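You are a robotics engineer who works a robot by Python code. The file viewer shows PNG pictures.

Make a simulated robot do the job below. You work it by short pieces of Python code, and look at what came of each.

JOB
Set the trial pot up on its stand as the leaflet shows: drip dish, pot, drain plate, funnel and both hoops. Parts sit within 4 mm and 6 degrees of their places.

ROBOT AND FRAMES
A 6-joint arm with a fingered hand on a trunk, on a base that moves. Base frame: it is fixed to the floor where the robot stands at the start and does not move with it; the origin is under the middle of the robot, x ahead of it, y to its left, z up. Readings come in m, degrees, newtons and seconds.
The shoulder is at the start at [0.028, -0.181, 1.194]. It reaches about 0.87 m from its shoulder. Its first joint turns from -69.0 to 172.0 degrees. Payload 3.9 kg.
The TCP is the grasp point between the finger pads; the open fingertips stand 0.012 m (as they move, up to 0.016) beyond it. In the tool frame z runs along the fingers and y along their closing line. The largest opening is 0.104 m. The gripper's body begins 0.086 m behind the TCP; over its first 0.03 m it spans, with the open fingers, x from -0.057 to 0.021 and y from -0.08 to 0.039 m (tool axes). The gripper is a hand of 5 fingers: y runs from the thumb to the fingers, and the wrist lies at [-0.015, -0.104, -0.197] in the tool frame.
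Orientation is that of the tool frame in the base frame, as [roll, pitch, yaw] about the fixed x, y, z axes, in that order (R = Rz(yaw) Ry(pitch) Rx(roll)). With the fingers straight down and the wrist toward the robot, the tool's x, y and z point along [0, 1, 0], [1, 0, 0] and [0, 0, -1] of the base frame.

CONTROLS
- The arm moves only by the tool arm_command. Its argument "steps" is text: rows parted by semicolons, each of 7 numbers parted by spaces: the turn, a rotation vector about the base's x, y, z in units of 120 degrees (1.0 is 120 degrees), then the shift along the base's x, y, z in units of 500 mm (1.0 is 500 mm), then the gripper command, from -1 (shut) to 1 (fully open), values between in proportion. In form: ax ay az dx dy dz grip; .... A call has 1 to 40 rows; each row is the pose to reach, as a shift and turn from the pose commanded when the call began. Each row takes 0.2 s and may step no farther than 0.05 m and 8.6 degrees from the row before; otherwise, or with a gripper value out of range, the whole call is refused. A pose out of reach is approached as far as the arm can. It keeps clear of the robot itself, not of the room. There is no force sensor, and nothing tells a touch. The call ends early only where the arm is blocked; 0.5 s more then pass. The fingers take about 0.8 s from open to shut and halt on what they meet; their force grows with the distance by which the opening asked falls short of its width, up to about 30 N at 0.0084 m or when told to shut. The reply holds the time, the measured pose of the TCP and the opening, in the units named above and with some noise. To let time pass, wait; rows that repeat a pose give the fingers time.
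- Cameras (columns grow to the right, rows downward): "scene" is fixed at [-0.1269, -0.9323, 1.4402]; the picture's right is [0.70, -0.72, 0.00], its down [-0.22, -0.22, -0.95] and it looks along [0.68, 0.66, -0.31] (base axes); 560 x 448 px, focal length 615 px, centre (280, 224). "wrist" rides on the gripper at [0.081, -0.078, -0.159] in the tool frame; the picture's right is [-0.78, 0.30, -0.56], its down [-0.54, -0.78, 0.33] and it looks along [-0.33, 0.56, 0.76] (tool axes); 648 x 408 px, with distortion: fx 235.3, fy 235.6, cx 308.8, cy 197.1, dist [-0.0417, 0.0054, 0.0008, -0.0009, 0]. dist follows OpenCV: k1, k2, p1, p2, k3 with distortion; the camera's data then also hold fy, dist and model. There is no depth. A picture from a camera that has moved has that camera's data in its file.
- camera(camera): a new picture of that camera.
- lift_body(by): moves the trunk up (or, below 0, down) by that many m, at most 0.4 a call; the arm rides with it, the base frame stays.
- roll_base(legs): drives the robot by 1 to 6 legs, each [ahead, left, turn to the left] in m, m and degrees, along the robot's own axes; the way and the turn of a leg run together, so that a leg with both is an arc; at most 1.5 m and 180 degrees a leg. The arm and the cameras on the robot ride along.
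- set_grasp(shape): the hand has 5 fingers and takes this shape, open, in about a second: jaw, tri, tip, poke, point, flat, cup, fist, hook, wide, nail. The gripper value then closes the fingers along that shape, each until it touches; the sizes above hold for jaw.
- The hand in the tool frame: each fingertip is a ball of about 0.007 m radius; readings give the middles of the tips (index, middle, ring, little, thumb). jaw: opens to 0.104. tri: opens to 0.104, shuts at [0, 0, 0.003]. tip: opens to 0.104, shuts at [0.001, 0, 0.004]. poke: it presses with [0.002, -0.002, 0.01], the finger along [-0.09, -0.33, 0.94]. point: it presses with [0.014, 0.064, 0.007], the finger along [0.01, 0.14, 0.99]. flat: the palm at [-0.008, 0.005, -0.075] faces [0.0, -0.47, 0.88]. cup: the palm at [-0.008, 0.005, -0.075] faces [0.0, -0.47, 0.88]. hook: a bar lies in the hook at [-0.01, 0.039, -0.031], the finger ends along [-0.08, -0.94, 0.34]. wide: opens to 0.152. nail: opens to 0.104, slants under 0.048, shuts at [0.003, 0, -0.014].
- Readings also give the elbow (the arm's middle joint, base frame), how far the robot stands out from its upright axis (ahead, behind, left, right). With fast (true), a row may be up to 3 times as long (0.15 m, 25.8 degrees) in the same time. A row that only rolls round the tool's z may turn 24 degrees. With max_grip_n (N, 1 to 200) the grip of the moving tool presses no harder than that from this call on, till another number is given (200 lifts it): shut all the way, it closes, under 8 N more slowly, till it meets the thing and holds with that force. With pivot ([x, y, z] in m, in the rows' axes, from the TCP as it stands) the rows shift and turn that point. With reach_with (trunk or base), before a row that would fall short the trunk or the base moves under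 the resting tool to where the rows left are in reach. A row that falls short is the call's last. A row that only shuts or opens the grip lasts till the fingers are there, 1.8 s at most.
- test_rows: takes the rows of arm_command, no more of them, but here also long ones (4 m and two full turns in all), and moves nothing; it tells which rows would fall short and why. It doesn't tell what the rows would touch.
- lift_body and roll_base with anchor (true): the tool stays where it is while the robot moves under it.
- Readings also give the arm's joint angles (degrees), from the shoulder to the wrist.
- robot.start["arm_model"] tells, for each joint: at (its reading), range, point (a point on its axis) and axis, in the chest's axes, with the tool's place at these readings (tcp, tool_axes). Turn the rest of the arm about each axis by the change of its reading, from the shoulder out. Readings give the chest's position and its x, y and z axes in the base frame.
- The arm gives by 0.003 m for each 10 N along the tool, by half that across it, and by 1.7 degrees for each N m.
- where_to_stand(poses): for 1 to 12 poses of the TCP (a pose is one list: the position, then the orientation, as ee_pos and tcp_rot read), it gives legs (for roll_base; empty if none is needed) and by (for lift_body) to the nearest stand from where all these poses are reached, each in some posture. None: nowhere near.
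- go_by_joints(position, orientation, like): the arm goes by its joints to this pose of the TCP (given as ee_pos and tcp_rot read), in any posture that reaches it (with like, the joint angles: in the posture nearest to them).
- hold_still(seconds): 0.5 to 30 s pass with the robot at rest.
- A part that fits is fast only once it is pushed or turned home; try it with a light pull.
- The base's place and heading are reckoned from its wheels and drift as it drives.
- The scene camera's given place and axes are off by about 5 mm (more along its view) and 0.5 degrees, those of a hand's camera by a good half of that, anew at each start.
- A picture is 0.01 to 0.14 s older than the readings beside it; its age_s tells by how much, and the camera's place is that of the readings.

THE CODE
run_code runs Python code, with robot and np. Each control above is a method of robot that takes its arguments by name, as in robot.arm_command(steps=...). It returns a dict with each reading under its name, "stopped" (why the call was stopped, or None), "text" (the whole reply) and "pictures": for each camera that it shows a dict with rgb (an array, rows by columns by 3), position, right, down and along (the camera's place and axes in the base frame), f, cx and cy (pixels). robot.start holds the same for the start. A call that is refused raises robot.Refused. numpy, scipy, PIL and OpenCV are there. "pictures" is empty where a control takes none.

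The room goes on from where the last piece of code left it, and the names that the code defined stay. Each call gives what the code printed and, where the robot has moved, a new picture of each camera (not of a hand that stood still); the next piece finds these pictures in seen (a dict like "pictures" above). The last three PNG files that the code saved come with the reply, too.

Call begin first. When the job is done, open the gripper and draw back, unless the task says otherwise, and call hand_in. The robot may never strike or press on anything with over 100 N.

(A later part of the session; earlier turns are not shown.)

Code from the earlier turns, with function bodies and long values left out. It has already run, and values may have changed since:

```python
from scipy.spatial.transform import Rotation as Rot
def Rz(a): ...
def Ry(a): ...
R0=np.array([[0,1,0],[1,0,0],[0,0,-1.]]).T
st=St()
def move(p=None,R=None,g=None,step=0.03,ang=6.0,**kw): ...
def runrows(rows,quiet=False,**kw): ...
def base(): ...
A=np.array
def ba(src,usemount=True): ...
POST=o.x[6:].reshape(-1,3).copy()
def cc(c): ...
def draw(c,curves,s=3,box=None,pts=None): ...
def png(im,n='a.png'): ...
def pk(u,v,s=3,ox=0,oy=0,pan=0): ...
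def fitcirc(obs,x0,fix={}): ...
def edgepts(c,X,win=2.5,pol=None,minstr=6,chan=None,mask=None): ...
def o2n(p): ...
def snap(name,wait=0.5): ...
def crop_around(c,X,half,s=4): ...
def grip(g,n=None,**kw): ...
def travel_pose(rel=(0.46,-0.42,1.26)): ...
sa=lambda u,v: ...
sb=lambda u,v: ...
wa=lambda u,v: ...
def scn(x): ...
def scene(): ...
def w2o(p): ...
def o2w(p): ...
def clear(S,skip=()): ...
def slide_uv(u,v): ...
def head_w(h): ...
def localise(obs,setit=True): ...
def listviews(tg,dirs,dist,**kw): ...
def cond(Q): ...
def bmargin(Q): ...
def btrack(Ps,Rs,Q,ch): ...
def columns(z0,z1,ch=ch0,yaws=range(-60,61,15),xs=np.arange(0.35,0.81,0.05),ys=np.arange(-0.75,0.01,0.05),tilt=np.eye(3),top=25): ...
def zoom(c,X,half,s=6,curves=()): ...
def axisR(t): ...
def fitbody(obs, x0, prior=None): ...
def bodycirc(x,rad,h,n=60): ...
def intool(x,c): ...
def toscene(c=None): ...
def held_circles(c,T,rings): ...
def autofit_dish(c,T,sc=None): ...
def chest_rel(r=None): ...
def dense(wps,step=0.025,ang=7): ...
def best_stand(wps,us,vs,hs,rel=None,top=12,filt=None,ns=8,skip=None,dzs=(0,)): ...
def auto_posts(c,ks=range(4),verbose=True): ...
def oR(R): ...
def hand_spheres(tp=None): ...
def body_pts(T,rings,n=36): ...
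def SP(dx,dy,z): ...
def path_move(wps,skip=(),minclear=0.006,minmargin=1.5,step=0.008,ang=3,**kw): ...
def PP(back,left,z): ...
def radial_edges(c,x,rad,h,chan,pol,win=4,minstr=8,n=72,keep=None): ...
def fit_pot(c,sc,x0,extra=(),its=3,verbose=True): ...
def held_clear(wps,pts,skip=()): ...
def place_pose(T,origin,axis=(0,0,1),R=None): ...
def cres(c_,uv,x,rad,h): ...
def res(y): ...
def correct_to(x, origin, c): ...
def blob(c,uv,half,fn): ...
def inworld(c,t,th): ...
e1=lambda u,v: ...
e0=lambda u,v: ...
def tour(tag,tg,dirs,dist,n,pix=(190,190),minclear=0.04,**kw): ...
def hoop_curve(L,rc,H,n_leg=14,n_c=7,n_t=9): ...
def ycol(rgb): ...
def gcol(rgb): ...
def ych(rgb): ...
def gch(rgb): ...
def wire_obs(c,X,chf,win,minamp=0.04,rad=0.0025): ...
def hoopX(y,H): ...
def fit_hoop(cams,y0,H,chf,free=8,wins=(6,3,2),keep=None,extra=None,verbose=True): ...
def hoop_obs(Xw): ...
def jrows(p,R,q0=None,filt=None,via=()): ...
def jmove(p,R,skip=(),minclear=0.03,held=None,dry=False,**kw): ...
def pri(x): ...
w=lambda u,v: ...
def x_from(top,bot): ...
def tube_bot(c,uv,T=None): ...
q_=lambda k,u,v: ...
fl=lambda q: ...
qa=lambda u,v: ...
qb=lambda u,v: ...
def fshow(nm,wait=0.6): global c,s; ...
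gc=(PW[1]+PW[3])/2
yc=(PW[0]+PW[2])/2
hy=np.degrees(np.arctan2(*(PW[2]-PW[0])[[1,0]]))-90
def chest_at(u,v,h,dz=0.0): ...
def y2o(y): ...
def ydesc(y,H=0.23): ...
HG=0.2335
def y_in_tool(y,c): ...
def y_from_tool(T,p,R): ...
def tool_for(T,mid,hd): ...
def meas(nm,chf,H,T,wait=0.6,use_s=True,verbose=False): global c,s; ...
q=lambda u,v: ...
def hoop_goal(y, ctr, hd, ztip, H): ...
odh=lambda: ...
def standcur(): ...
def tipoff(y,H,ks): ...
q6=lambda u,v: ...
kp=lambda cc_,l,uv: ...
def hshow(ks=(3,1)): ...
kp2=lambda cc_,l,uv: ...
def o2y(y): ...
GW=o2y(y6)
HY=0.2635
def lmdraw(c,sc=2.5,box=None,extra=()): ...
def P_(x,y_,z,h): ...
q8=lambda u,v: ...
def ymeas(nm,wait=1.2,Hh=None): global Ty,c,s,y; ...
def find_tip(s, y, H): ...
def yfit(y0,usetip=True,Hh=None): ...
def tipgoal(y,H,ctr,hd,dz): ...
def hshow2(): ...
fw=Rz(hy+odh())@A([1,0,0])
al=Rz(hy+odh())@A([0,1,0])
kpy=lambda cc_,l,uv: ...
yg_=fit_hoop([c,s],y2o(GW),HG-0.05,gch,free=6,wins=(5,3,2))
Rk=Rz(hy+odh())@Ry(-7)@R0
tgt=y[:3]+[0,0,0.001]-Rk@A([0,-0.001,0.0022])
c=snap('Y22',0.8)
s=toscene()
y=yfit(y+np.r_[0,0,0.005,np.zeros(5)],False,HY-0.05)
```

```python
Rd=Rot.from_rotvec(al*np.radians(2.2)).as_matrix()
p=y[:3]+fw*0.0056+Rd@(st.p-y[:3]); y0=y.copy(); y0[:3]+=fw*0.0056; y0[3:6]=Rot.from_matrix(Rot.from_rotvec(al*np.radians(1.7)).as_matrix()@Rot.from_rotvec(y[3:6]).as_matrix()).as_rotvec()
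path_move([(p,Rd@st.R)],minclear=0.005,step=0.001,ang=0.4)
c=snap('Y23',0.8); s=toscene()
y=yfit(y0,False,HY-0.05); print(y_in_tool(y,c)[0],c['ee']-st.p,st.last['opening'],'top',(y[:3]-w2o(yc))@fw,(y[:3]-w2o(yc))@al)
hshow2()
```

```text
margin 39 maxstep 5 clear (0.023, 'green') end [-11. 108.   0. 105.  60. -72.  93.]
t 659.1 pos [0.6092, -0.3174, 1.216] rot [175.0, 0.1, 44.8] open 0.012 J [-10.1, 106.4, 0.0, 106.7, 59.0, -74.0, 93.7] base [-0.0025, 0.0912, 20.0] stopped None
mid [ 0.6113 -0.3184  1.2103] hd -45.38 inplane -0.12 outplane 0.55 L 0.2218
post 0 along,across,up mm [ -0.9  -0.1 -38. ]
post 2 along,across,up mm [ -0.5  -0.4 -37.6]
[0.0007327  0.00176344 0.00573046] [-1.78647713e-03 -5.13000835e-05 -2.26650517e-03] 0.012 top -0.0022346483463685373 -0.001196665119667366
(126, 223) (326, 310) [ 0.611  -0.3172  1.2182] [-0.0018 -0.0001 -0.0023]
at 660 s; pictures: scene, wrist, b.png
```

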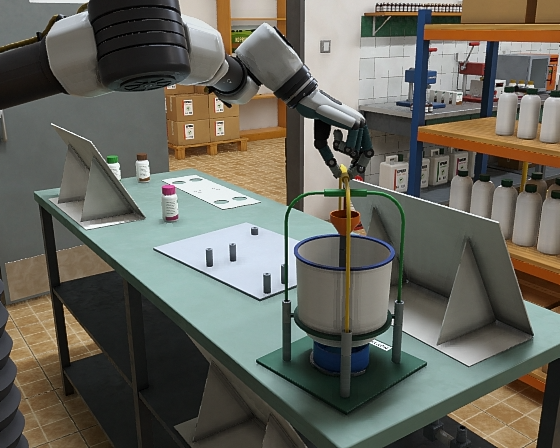

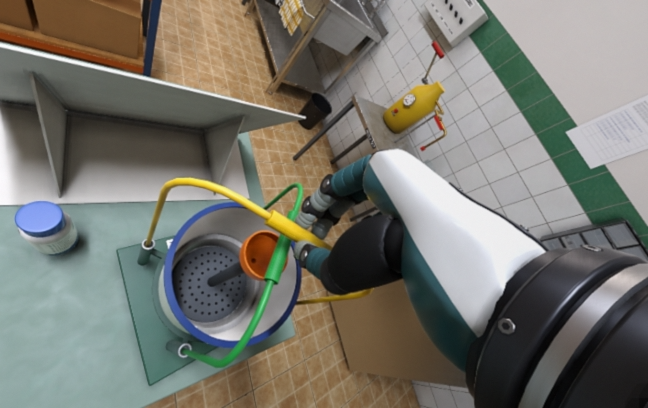

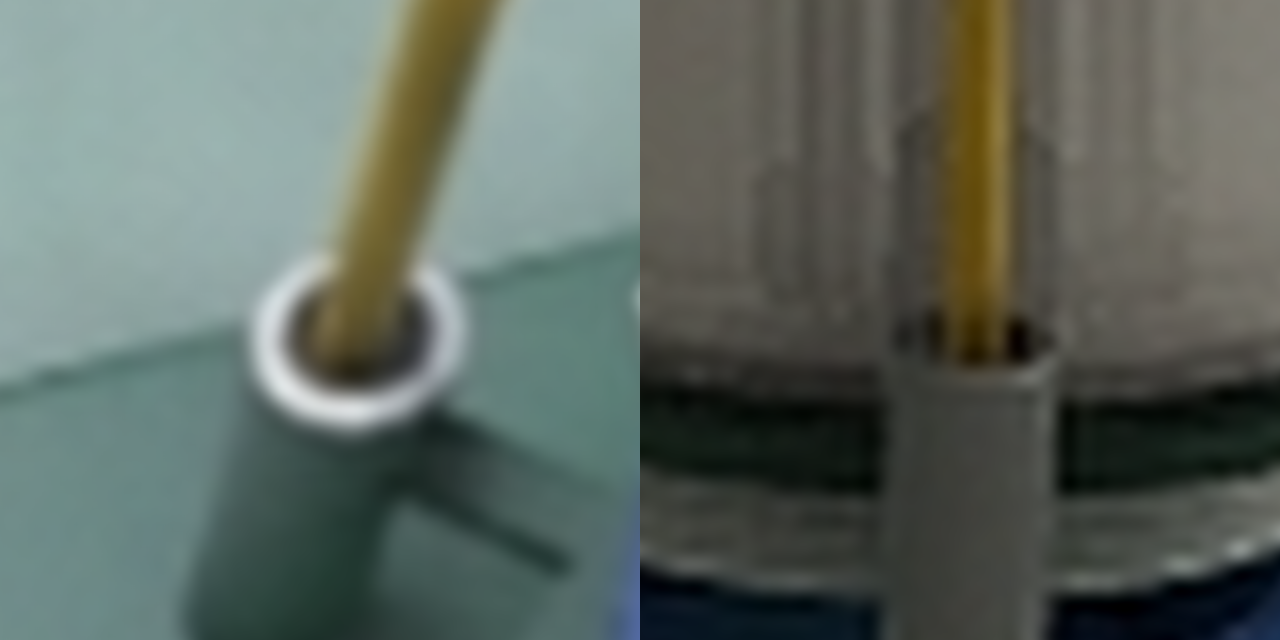

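```python
def legpos(s,v0=310,v1=328):
    # horizontal position of the near yellow leg just above post 0, in mm from the post's middle (+ = right in the picture)
    img=ych(s['rgb']); out=[]
    for v in range(v0,v1):
        r_=img[v,338:356]; d=np.clip(r_-np.median(r_[[0,1,-1,-2]])-0.05,0,None); out.append(338+(d*np.arange(18)).sum()/d.sum())
    k=np.polyfit(np.arange(v0,v1),out,1); return (np.polyval(k,330.5)-(326+(972-640+.5)/16-.5))*1.6
print('before',legpos(s))
Rd=Rot.from_rotvec(al*np.radians(0.8)).as_matrix()
p=y[:3]+Rd@(st.p-y[:3])+[0,0,0.003]
path_move([(p,Rd@st.R)],minclear=0.005,step=0.001,ang=0.3)
c=snap('Y24',0.8); s=toscene()
y=yfit(y+np.r_[0,0,0.003,np.zeros(5)],False,HY-0.05); print(y_in_tool(y,c)[0],c['ee']-st.p,st.last['opening'],'top',(y[:3]-w2o(yc))@fw,(y[:3]-w2o(yc))@al,'leg',legpos(s))
hshow2()
```

```text
before 0.04163683379238137
margin 39 maxstep 3 clear (0.026, 'green') end [-11. 108.   0. 105.  62. -72.  93.]
t 661.1 pos [0.6099, -0.3161, 1.2207] rot [176.0, 0.0, 44.7] open 0.012 J [-10.2, 107.8, 0.0, 105.8, 61.6, -73.1, 92.8] base [-0.0025, 0.0913, 20.0] stopped None
mid [ 0.6107 -0.3176  1.215 ] hd -45.21 inplane -0.27 outplane 0.68 L 0.2218
post 0 along,across,up mm [  0.1  -0.1 -33.6]
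post 2 along,across,up mm [  0.5   0.3 -32.6]
[-0.00027957  0.00108511  0.00579569] [-0.00116338  0.0010264  -0.00048019] 0.012 top -0.003221224681719783 -0.0010021939312701593 leg -0.04839565922065958
(129, 221) (326, 310) [ 0.6111 -0.3173  1.2212] [-0.0012  0.001  -0.0005]
at 662 s; pictures: scene, wrist, b.png
```

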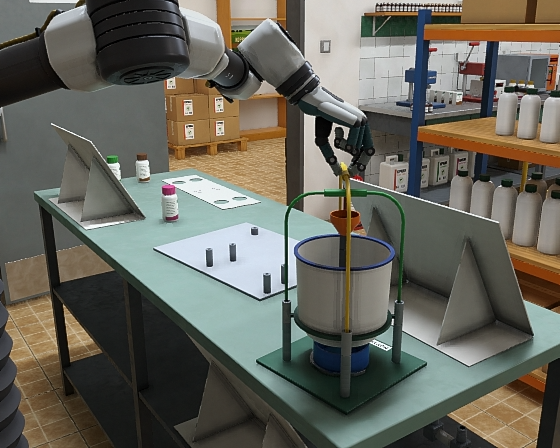

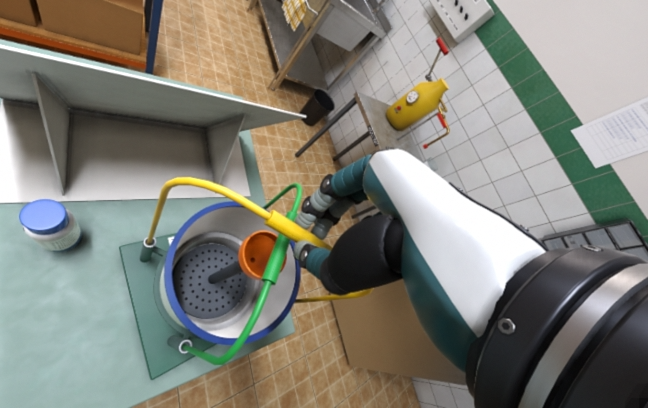

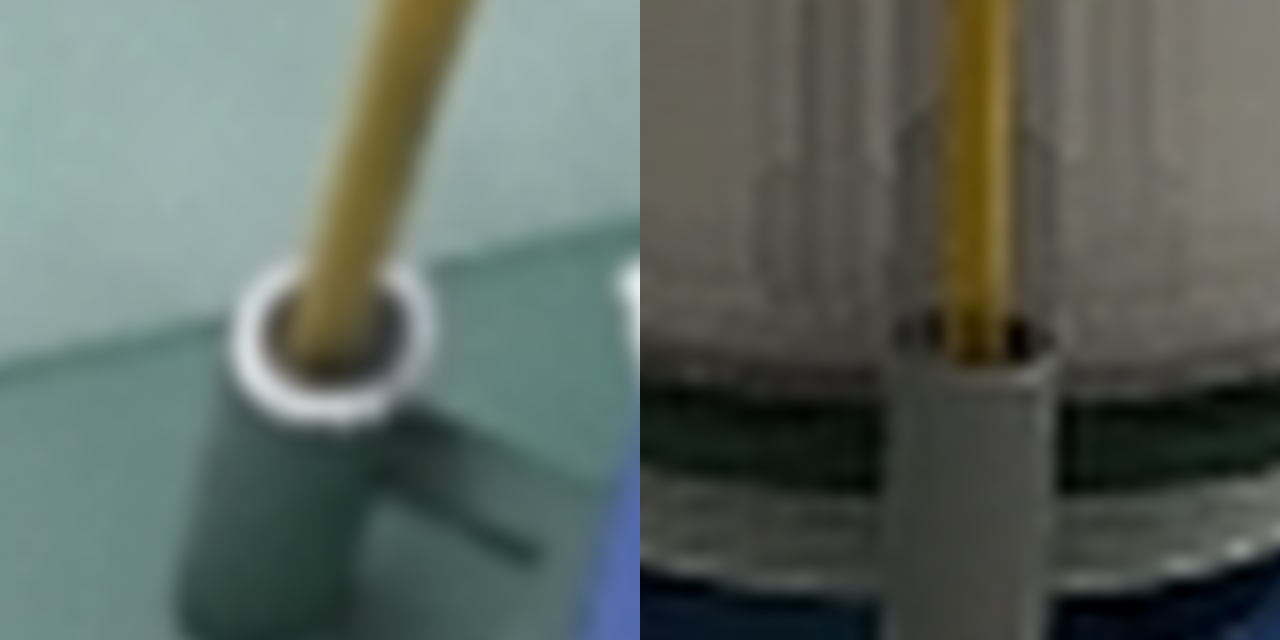

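```python
pb,Rb,top=st.p.copy(),st.R.copy(),y[:3].copy()
def rock(a,shift=np.zeros(3)):
    global c,s,y
    Rd=Rot.from_rotvec(al*np.radians(a)).as_matrix()
    move(top+Rd@(pb-top)+shift,Rd@Rb,step=0.001,ang=0.5,quiet=True)
    c=snap('Y25',0.6); s=toscene()
    y=yfit(y,False,HY-0.05); print('   a',a,'top',((y[:3]-w2o(yc))@fw*1000).round(1),((y[:3]-w2o(yc))@al*1000).round(1),'leg',round(legpos(s),2),y_in_tool(y,c)[0].round(4),st.last['opening'])
for a_ in (1.5,0,-1.5,-3,0,1.0): rock(a_)
```

```text
mid [ 0.6117 -0.3176  1.2135] hd -45.64 inplane -0.07 outplane 0.52 L 0.2218
post 0 along,across,up mm [ -0.2   0.8 -34.8]
post 2 along,across,up mm [  0.2  -0.5 -34.6]
   a 1.5 top -2.5 -0.3 leg -0.71 [0.0004 0.0021 0.0074] 0.012
mid [ 0.6104 -0.3165  1.2132] hd -45.86 inplane -0.13 outplane 1.09 L 0.2218
post 0 along,across,up mm [ -0.1   0.3 -35.1]
post 2 along,across,up mm [  0.3  -1.9 -34.7]
   a 0 top -4.2 -0.5 leg -0.89 [0.0001 0.0005 0.006 ] 0.0111
mid [ 0.6107 -0.3183  1.2098] hd -46.63 inplane -0.23 outplane 1.15 L 0.2218
post 0 along,across,up mm [ -0.8  -0.  -38.6]
post 2 along,across,up mm [ -0.5  -5.2 -37.8]
   a -1.5 top -2.7 -1.6 leg -0.96 [0.0018 0.0012 0.0113] 0.0106
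mid [ 0.6103 -0.318   1.2135] hd -45.56 inplane 0.02 outplane 0.91 L 0.2218
post 0 along,across,up mm [ -1.9  -0.5 -34.5]
post 2 along,across,up mm [ -1.5  -1.5 -34.7]
   a -3 top -3.2 -1.6 leg 0.19 [0.0016 0.0005 0.0077] 0.0103
mid [ 0.6096 -0.3175  1.2082] hd -45.66 inplane -0.14 outplane 1.05 L 0.2218
post 0 along,across,up mm [ -1.3  -0.2 -40.1]
post 2 along,across,up mm [ -1.   -1.5 -39.6]
   a 0 top -4.0 -1.8 leg -0.7 [ 0.0004 -0.0013  0.0134] 0.0094
mid [ 0.61   -0.3174  1.2076] hd -45.79 inplane -0.28 outplane 1.07 L 0.2218
post 0 along,across,up mm [ -0.3  -0.1 -41. ]
post 2 along,across,up mm [  0.  -2. -40.]
   a 1.0 top -3.8 -1.4 leg -0.58 [ 0.0009 -0.0015  0.0144] 0.0069
at 672 s; pictures: scene, wrist
```

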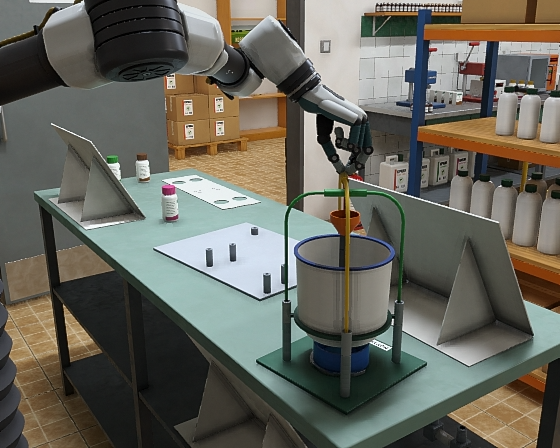

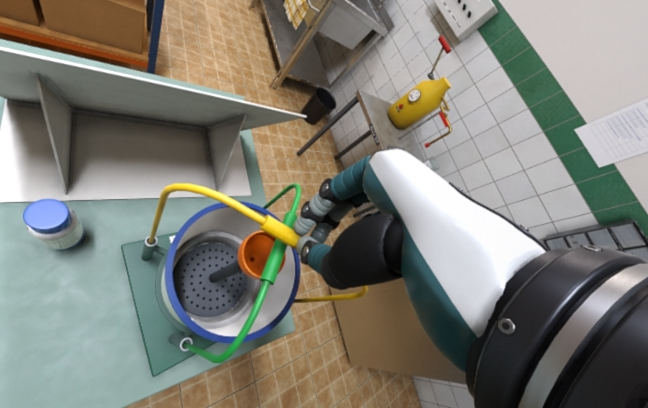

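```python
print(c['tips'],st.p,c['ee'])
png(np.hstack([draw(s,[],14,(312,145,372,205)),draw(c,[],7,(240,170,360,290))]),'a.png')
hshow2()
```

```text
[[ 0.0085  0.0079  0.0022]
 [-0.0086  0.0084  0.0034]
 [-0.0248 -0.0053 -0.0629]
 [-0.0362 -0.0065 -0.0671]
 [ 0.     -0.0049  0.001 ]] [ 0.61113931 -0.31740314  1.22117818] [ 0.6098 -0.3185  1.2221]
(130, 220) (326, 310) [ 0.6111 -0.3174  1.2212] [-0.0013 -0.0011  0.0009]
at 672 s; pictures: a.png, b.png
```

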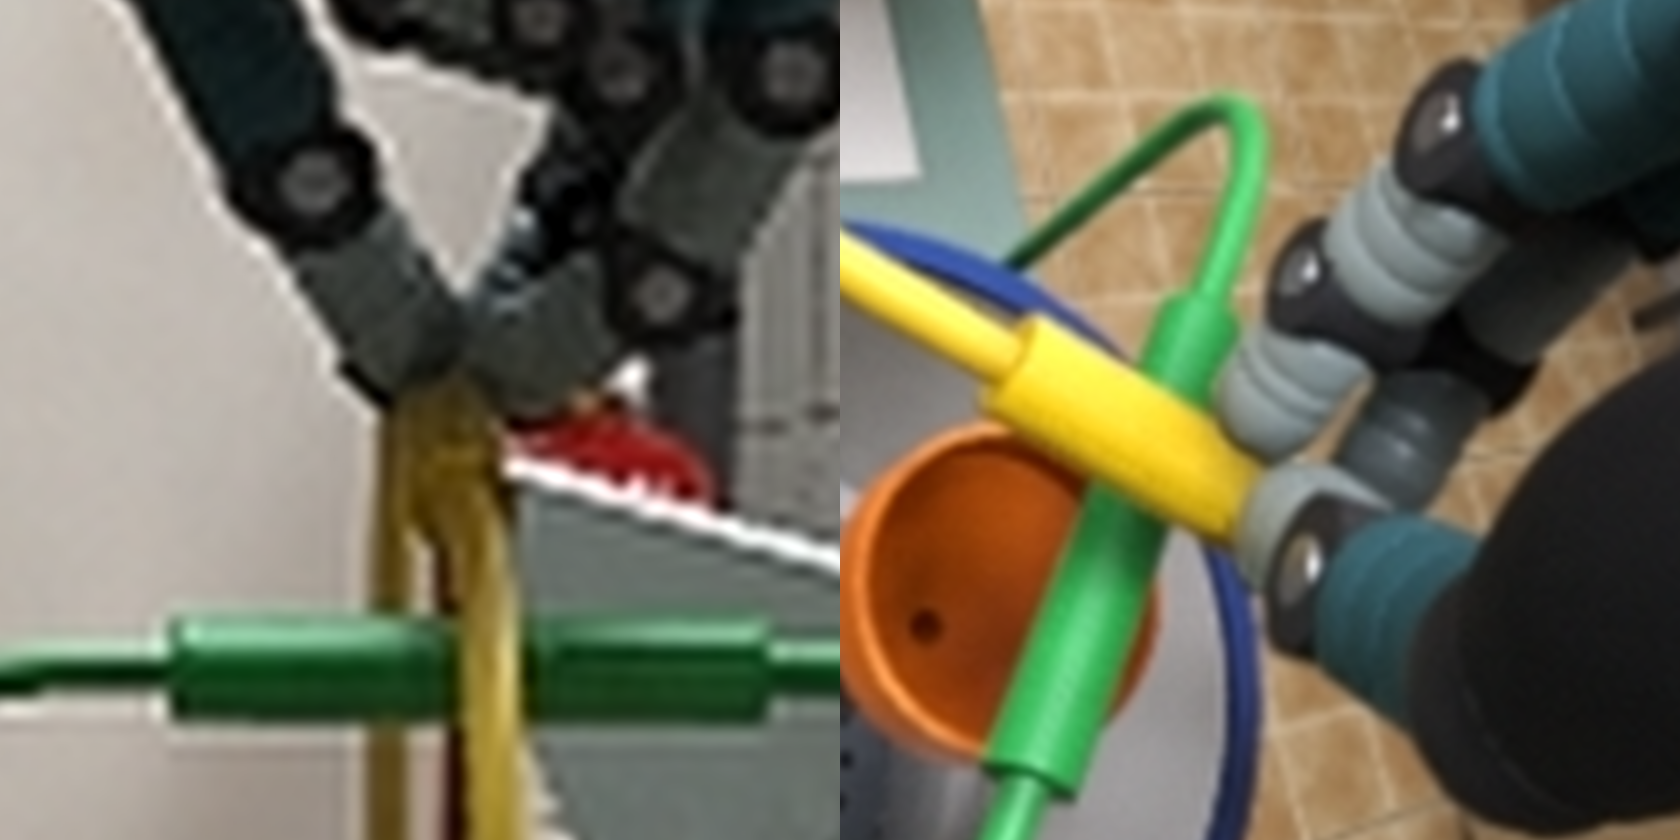

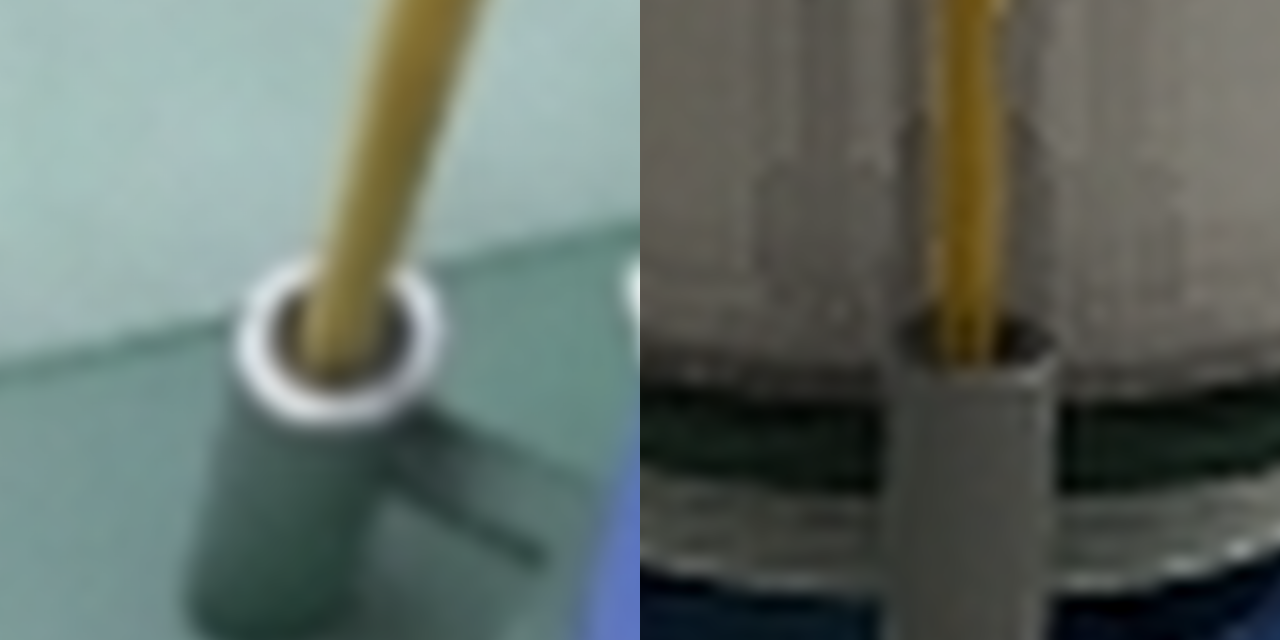

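```python
move(st.p+[0,0,0.008],step=0.001); move(st.p+[0,0,0.03],step=0.01)
c=snap('Y26',1.5); s=toscene()
y=yfit(y,False,HY-0.05); print('top',((y[:3]-w2o(yc))@fw*1000).round(1),((y[:3]-w2o(yc))@al*1000).round(1),'leg',round(legpos(s),2))
cur=[w2o(np.c_[np.tile(POST[k][:2],(12,1)),np.linspace(0.99,1.21,12)]) for k in (0,2)]+[w2o(np.c_[np.tile(yc[:2],(8,1)),np.linspace(1.15,1.22,8)])]
png(draw(s,cur,7,(300,150,400,345)),'a.png')
```

```text
t 674.1 pos [0.6095, -0.3173, 1.2294] rot [176.6, -0.1, 44.8] open 0.0064 J [-9.7, 109.2, 0.0, 105.2, 64.0, -72.7, 91.8] base [-0.0025, 0.0913, 20.0] stopped None
t 675.1 pos [0.609, -0.3175, 1.2588] rot [176.8, 0.0, 44.9] open 0.0064 J [-7.6, 112.7, 0.0, 104.0, 68.6, -72.8, 89.5] base [-0.0025, 0.0913, 20.0] stopped None
mid [ 0.6095 -0.3168  1.2057] hd -45.76 inplane -0.30 outplane 1.22 L 0.2218
post 0 along,across,up mm [ -0.3  -0.1 -42.9]
post 2 along,across,up mm [  0.1  -1.9 -41.9]
top -4.6 -1.4 leg -0.95
at 677 s; pictures: scene, wrist, a.png
```

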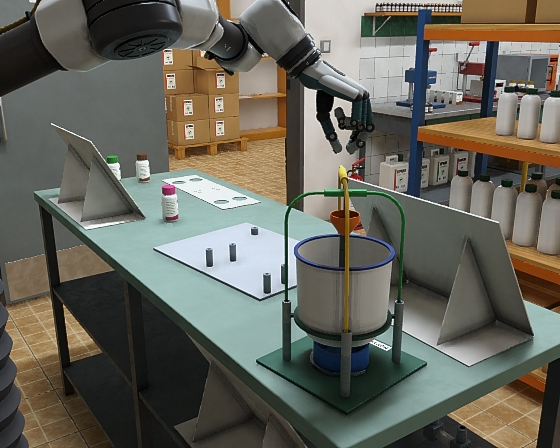

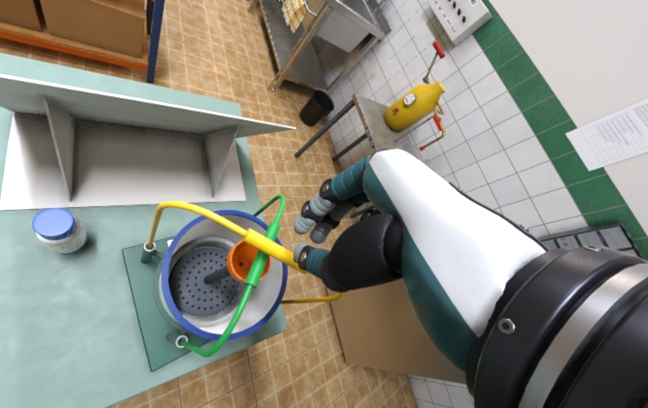

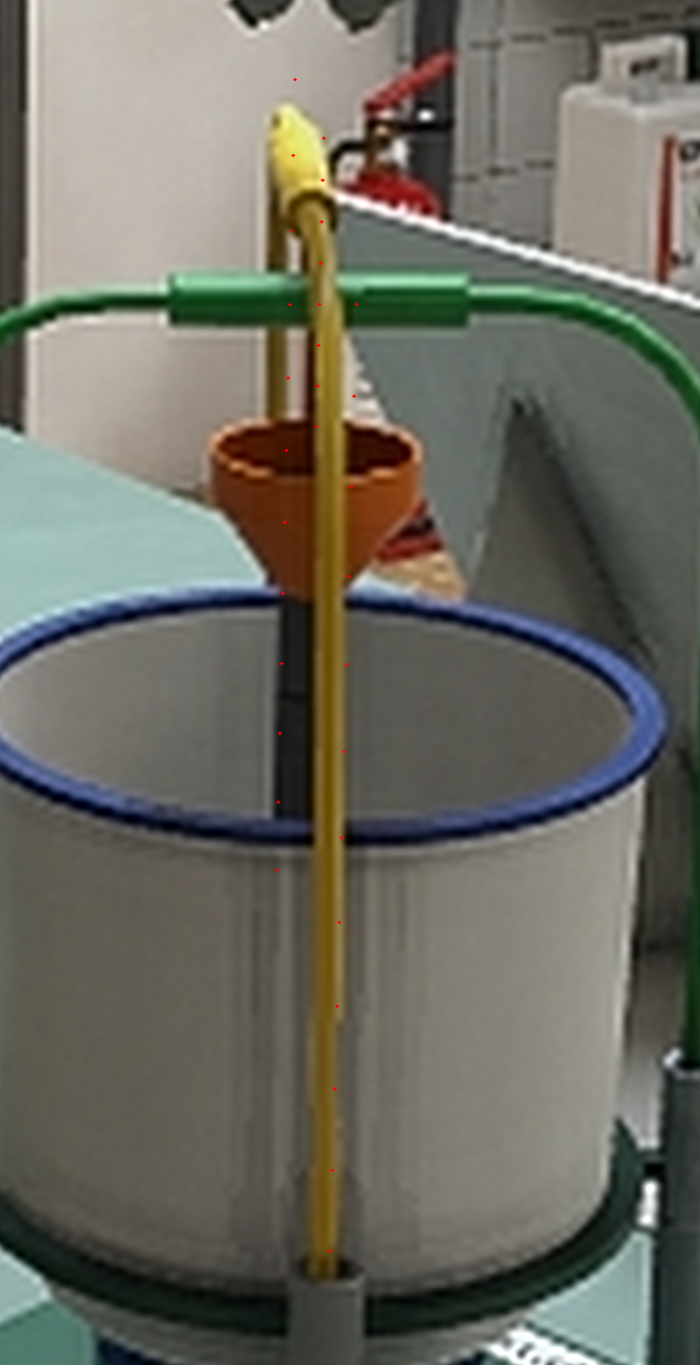

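```python
Rk=Rz(hy+odh())@Ry(-4)@R0
bar=np.r_[y[:2],1.208]
tgt=bar+[0,0,0.0025]-Rk@A([0,0.0,0.002])+A([0.0015,-0.0003,0])
grip(-0.35,3)
path_move([(tgt+[0,0,0.025],Rk),(tgt,Rk)],minclear=0.005,step=0.005,ang=2)
runrows([(st.p,st.R,g) for g in (-0.45,-0.55,-0.62,-0.62,-0.62)])
def look(tag='Y27',wait=0.6):
    global c,s,y
    c=snap(tag,wait); s=toscene()
    y=yfit(y,False,HY-0.05); print('   top',((y[:3]-w2o(yc))@fw*1000).round(1),((y[:3]-w2o(yc))@al*1000).round(1),'leg',round(legpos(s),2),y_in_tool(y,c)[0].round(4),st.last['opening'],'cmd',((st.p-w2o(yc))@fw*1000).round(1))
look(); print(c['tips'][[0,1,4]])
png(np.hstack([draw(s,[],14,(312,145,372,205)),draw(c,[],7,(240,170,360,290))]),'a.png')
```

```text
t 677.8 pos [0.6091, -0.3175, 1.2584] rot [176.8, 0.0, 44.9] open 0.0336 J [-7.6, 112.7, 0.0, 104.0, 68.6, -72.8, 89.6] base [-0.0025, 0.0913, 20.0] stopped None
margin 35 maxstep 3 clear (0.015, 'green') end [-12. 108.   0. 105.  61. -71.  94.]
t 680.2 pos [0.6084, -0.317, 1.2113] rot [175.8, 0.0, 45.0] open 0.0342 J [-10.6, 106.5, 0.0, 106.2, 60.0, -73.2, 93.4] base [-0.0026, 0.0912, 20.0] stopped None
t 682.3 pos [0.6085, -0.317, 1.2115] rot [175.8, 0.0, 45.0] open 0.0155 J [-10.6, 106.5, 0.0, 106.2, 60.0, -73.2, 93.3] base [-0.0025, 0.0913, 20.0] stopped None
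mid [ 0.609  -0.3173  1.2099] hd -45.55 inplane -0.28 outplane 1.10 L 0.2218
post 0 along,across,up mm [ -1.    0.  -38.7]
post 2 along,across,up mm [ -0.6  -0.9 -37.7]
   top -4.6 -2.1 leg -0.78 [0.0001 0.0006 0.0016] 0.0216 cmd -3.5
[[ 0.0078  0.0168  0.0044]
 [-0.0094  0.0166  0.0038]
 [-0.0003 -0.0166  0.0027]]
at 683 s; pictures: scene, wrist, a.png
```

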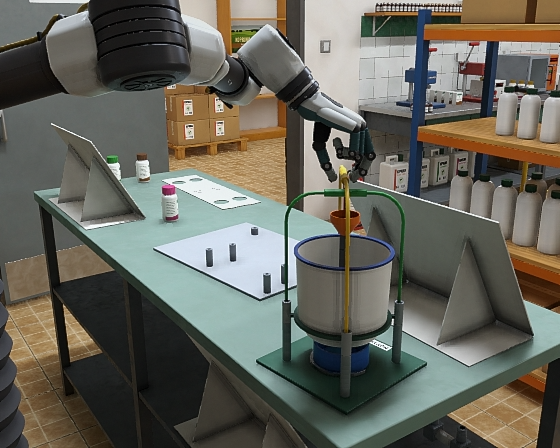

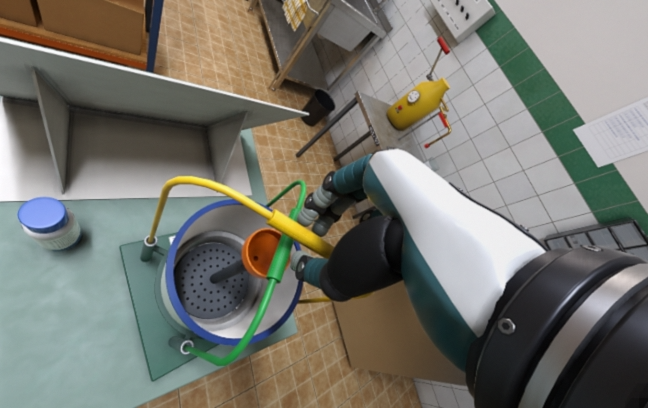

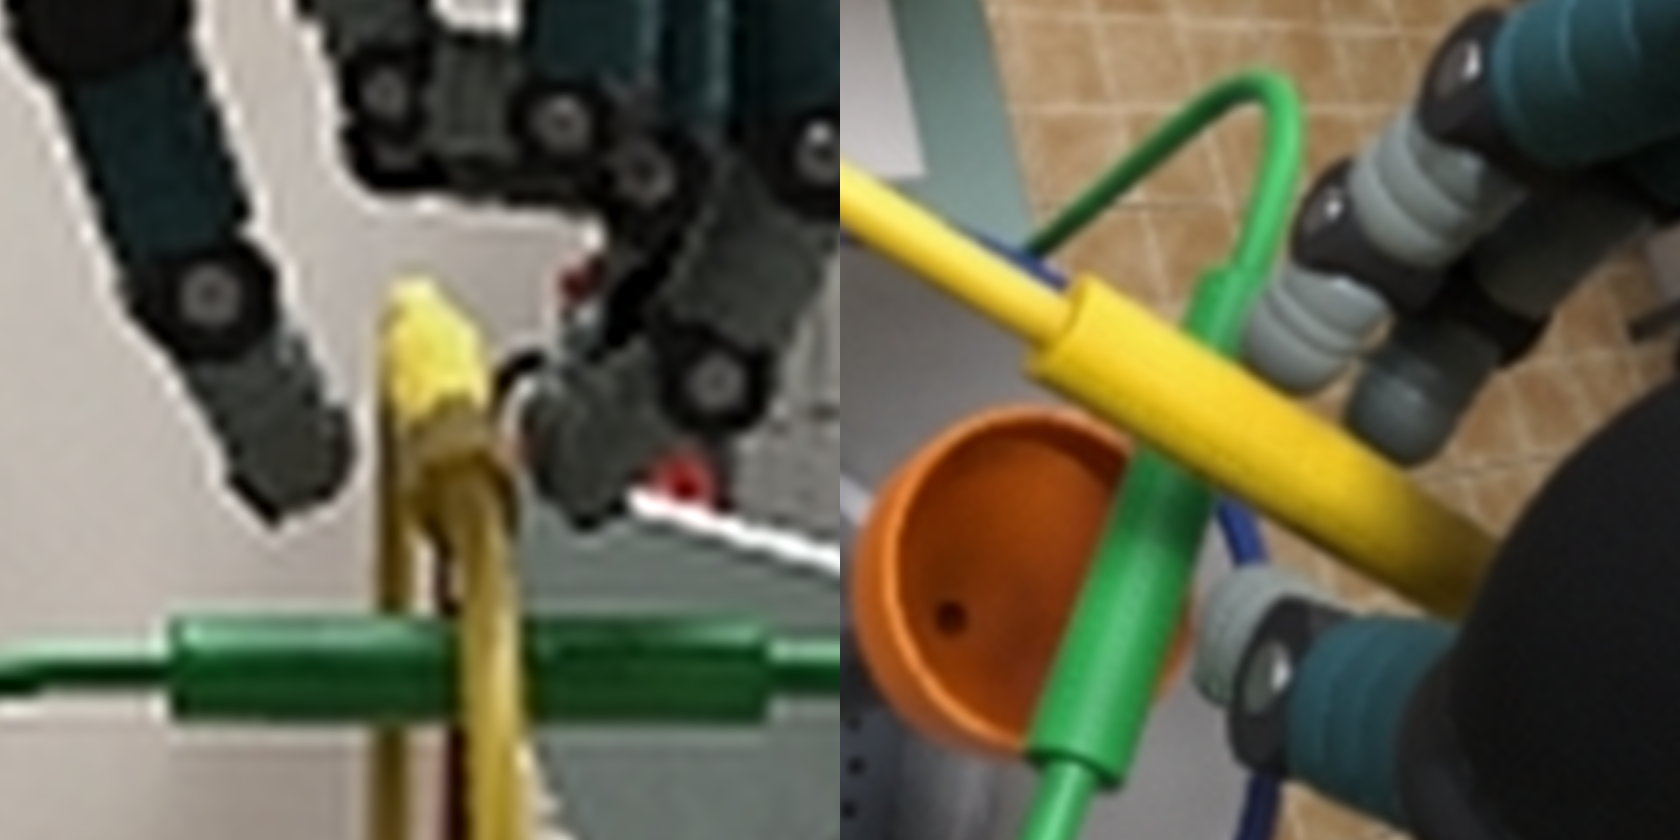

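```python
runrows([(st.p,st.R,g) for g in (-0.66,-0.70,-0.725,-0.725,-0.725)])
look()
for d_ in (0.005,0.004,0.002):
    move(st.p+fw*d_,step=0.0007,quiet=True); look()
png(np.hstack([draw(s,[],14,(318,145,378,205)),draw(c,[],7,(240,170,360,290))]),'a.png')
```

```text
t 684.9 pos [0.6085, -0.3169, 1.2114] rot [175.8, 0.0, 45.0] open 0.0163 J [-10.6, 106.5, 0.0, 106.2, 60.0, -73.2, 93.4] base [-0.0025, 0.0913, 20.0] stopped None
mid [ 0.6101 -0.3176  1.2075] hd -45.95 inplane -0.16 outplane 0.97 L 0.2218
post 0 along,across,up mm [ -1.    0.4 -40.9]
post 2 along,across,up mm [ -0.7  -2.2 -40.3]
   top -3.6 -1.5 leg -0.9 [0.0006 0.0015 0.0042] 0.0143 cmd -3.5
mid [ 0.6128 -0.3209  1.2088] hd -45.78 inplane 0.12 outplane -0.26 L 0.2218
post 0 along,across,up mm [ -2.7   1.5 -39.1]
post 2 along,across,up mm [ -2.3  -0.4 -39.7]
   top 0.6 -1.9 leg -0.76 [0.     0.0005 0.0026] 0.0123 cmd 1.5
mid [ 0.6161 -0.3234  1.2081] hd -45.97 inplane -0.02 outplane -1.00 L 0.2218
post 0 along,across,up mm [ -1.4   1.2 -39.9]
post 2 along,across,up mm [ -1.   -1.3 -40. ]
   top 4.7 -1.3 leg -0.29 [ 0.0006 -0.0007  0.0037] 0.0124 cmd 5.5
mid [ 0.617  -0.3248  1.2092] hd -45.57 inplane 0.01 outplane -1.52 L 0.2218
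post 0 along,across,up mm [ -1.8   1.2 -38.7]
post 2 along,across,up mm [ -1.4   0.2 -38.9]
   top 6.3 -1.6 leg 0.28 [ 0.     -0.0011  0.0015] 0.0124 cmd 7.5
at 692 s; pictures: scene, wrist, a.png
```

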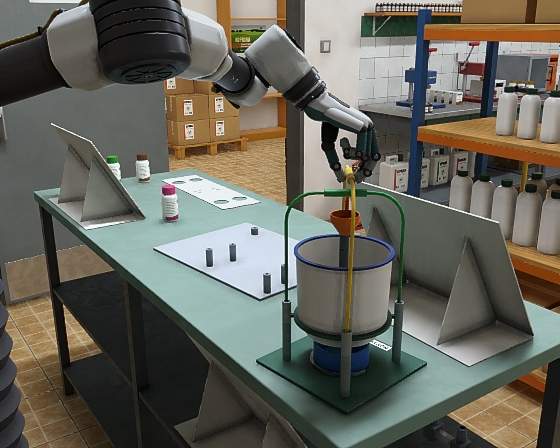

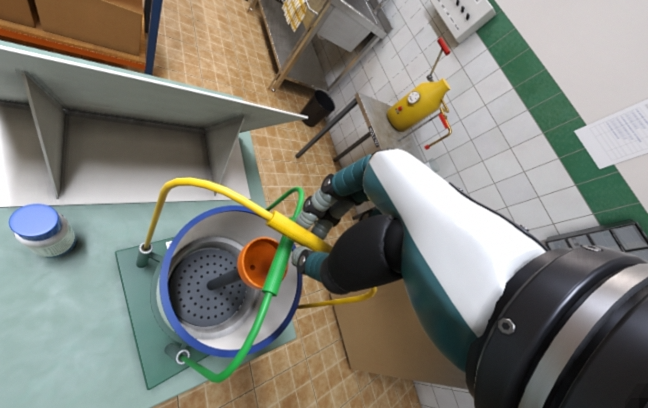

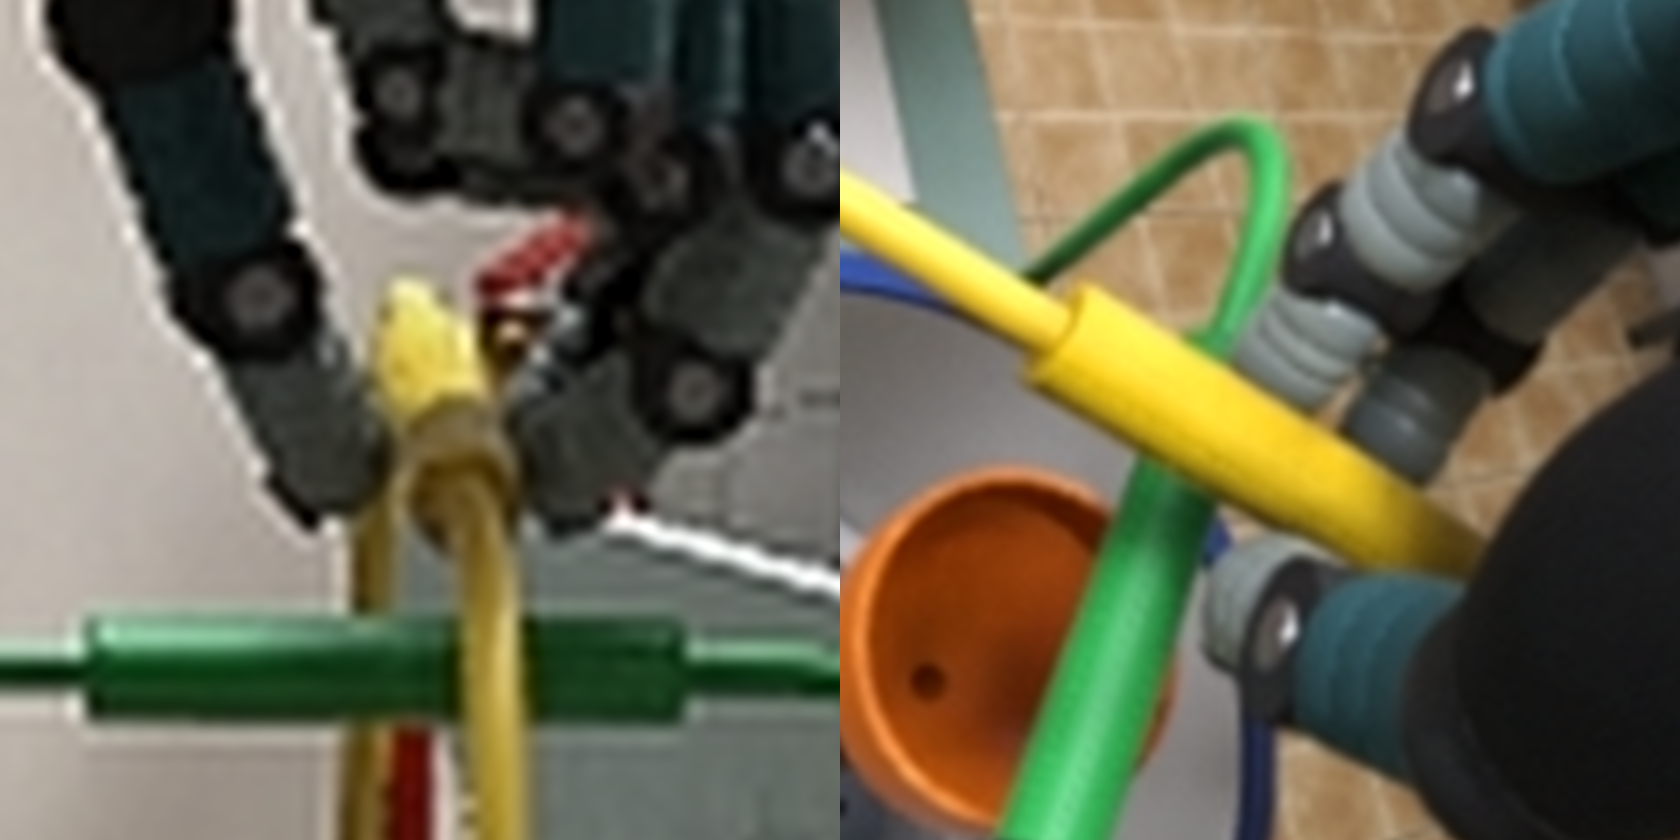

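```python
for d_ in (-0.008,-0.0025):
    move(st.p+fw*d_,step=0.0007,quiet=True); look()
png(np.hstack([draw(s,[],14,(312,145,372,205)),draw(c,[],7,(240,170,360,290))]),'a.png')
```

```text
mid [ 0.6126 -0.319   1.2078] hd -45.86 inplane -0.06 outplane 0.21 L 0.2218
post 0 along,across,up mm [ -0.6   1.  -40.4]
post 2 along,across,up mm [ -0.2  -1.2 -40.3]
   top -0.9 -0.7 leg -0.78 [ 0.0007 -0.0003  0.0034] 0.0124 cmd -0.5
mid [ 0.6097 -0.3165  1.209 ] hd -45.77 inplane -0.16 outplane 1.19 L 0.2218
post 0 along,across,up mm [ -0.5   0.1 -39.4]
post 2 along,across,up mm [ -0.1  -1.7 -38.8]
   top -4.7 -1.0 leg -0.98 [-0.0003 -0.0002  0.0031] 0.0124 cmd -3.0
at 697 s; pictures: scene, wrist, a.png
```

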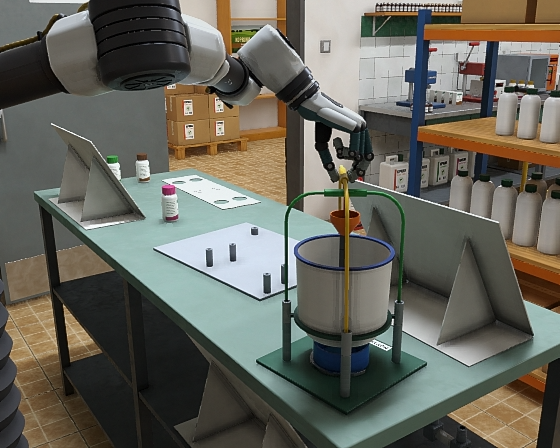

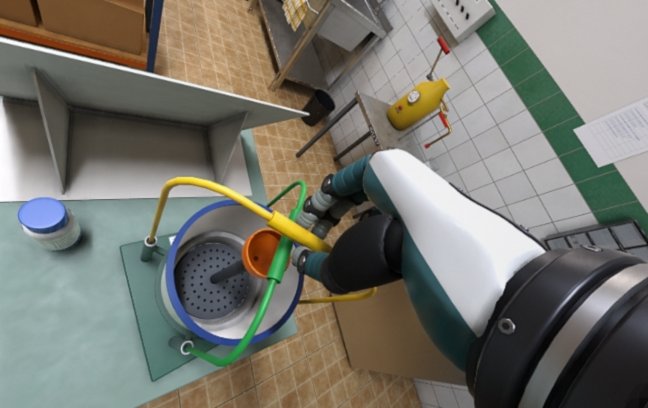

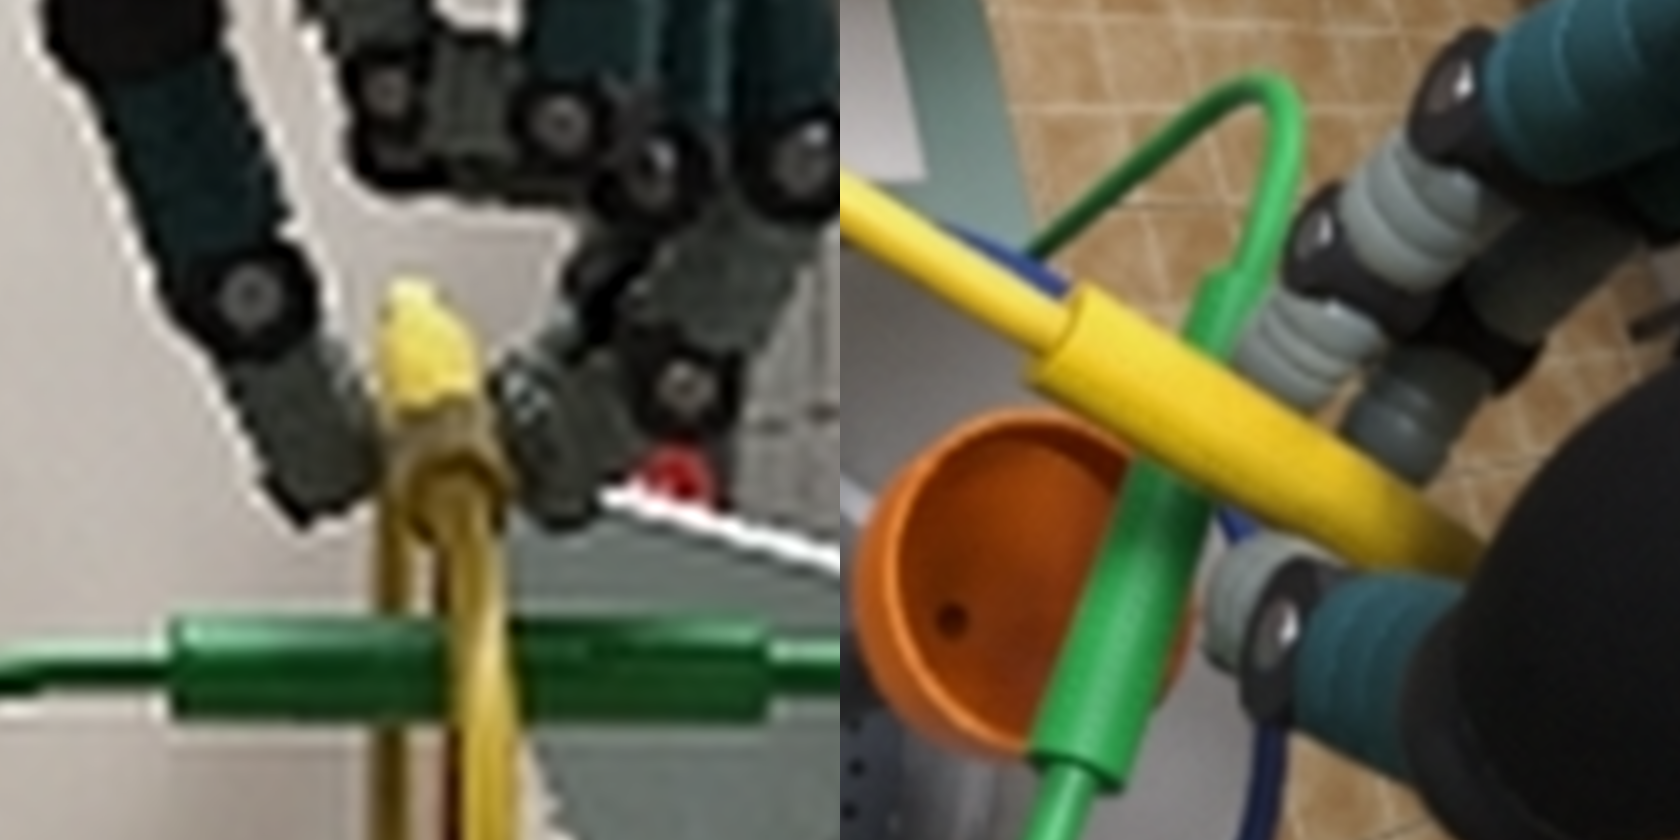

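```python
move(st.p+fw*0.012,step=0.0007,quiet=True); look()
move(st.p-fw*0.0095,step=0.0007,quiet=True); look()
for i in range(4):
    t_=(y[:3]-w2o(yc))@fw*1000
    if t_<-1.9: break
    move(st.p-fw*0.0006,step=0.0007,quiet=True); look()
png(np.hstack([draw(s,[],14,(312,145,372,205)),draw(c,[],7,(240,170,360,290))]),'a.png')
```

```text
mid [ 0.6124 -0.3193  1.2058] hd -48.12 inplane -1.88 outplane 2.84 L 0.2218
post 0 along,across,up mm [  7.   -7.2 -45.4]
post 2 along,across,up mm [  7.  -18.1 -38.2]
   top -0.9 -1.0 leg 0.33 [-0.0013 -0.0076  0.0047] 0.0124 cmd 9.0
mid [ 0.6106 -0.3183  1.209 ] hd -45.63 inplane -0.04 outplane 0.58 L 0.2218
post 0 along,across,up mm [ -1.7   0.8 -39.2]
post 2 along,across,up mm [ -1.3  -0.5 -39.1]
   top -2.8 -1.7 leg -0.79 [-0.0006  0.      0.0029] 0.0124 cmd -0.5
at 705 s; pictures: scene, wrist, a.png
```

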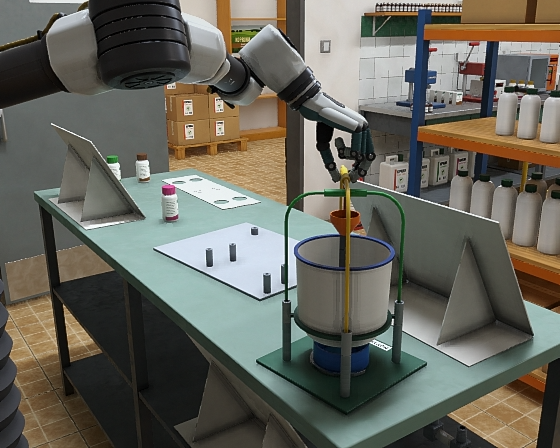

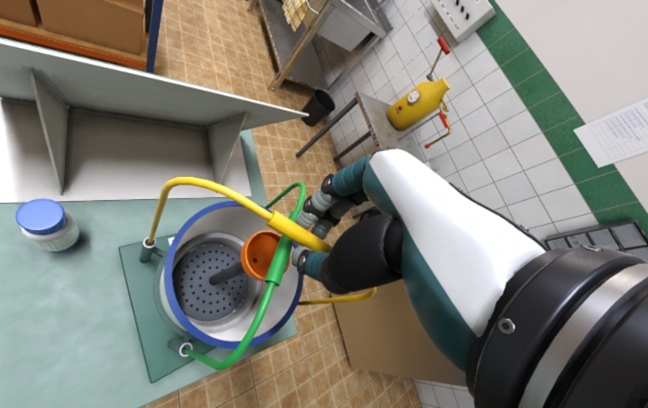

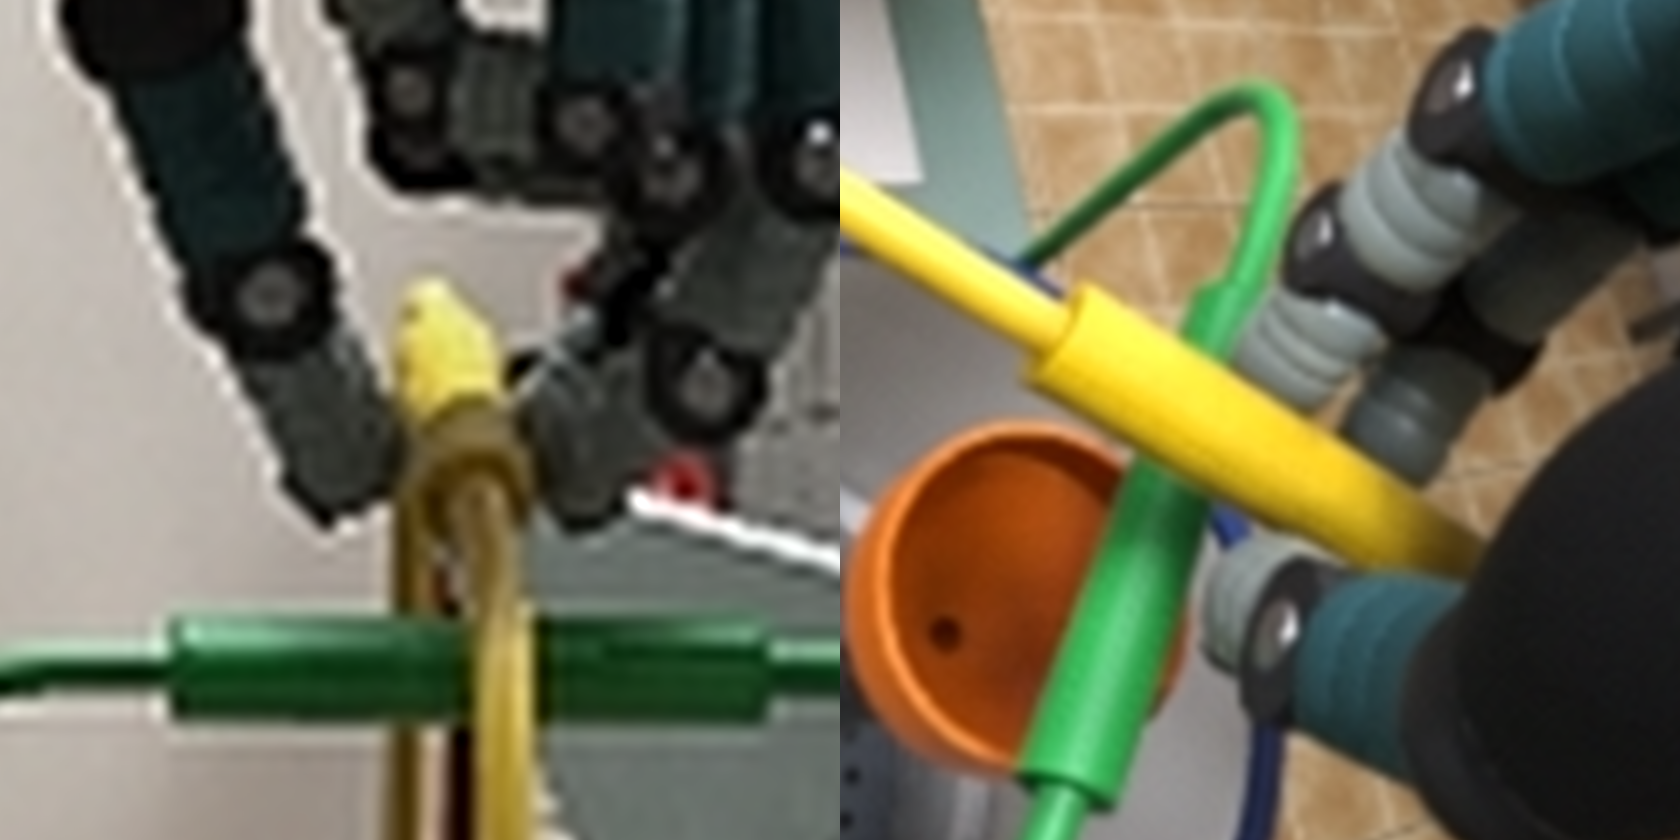

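```python
runrows([(st.p,st.R,g) for g in (-0.70,-0.67,-0.64,-0.6,-0.55,-0.48,-0.4,-0.35,-0.35)])
look(wait=1.5)
png(np.hstack([draw(s,[],14,(312,145,372,205)),draw(c,[],7,(240,170,360,290))]),'a.png')
```

```text
t 707.6 pos [0.6108, -0.3178, 1.2121] rot [175.8, 0.0, 45.0] open 0.0331 J [-11.1, 107.0, 0.0, 105.6, 60.4, -72.5, 93.2] base [-0.0025, 0.0913, 20.0] stopped None
mid [ 0.6106 -0.318   1.2058] hd -46.41 inplane -0.37 outplane 1.13 L 0.2218
post 0 along,across,up mm [ -0.   -0.1 -43. ]
post 2 along,across,up mm [  0.3  -4.4 -41.6]
   top -3.0 -1.4 leg -0.79 [-0.0003 -0.0004  0.0063] 0.0331 cmd -0.5
at 709 s; pictures: scene, wrist, a.png
```

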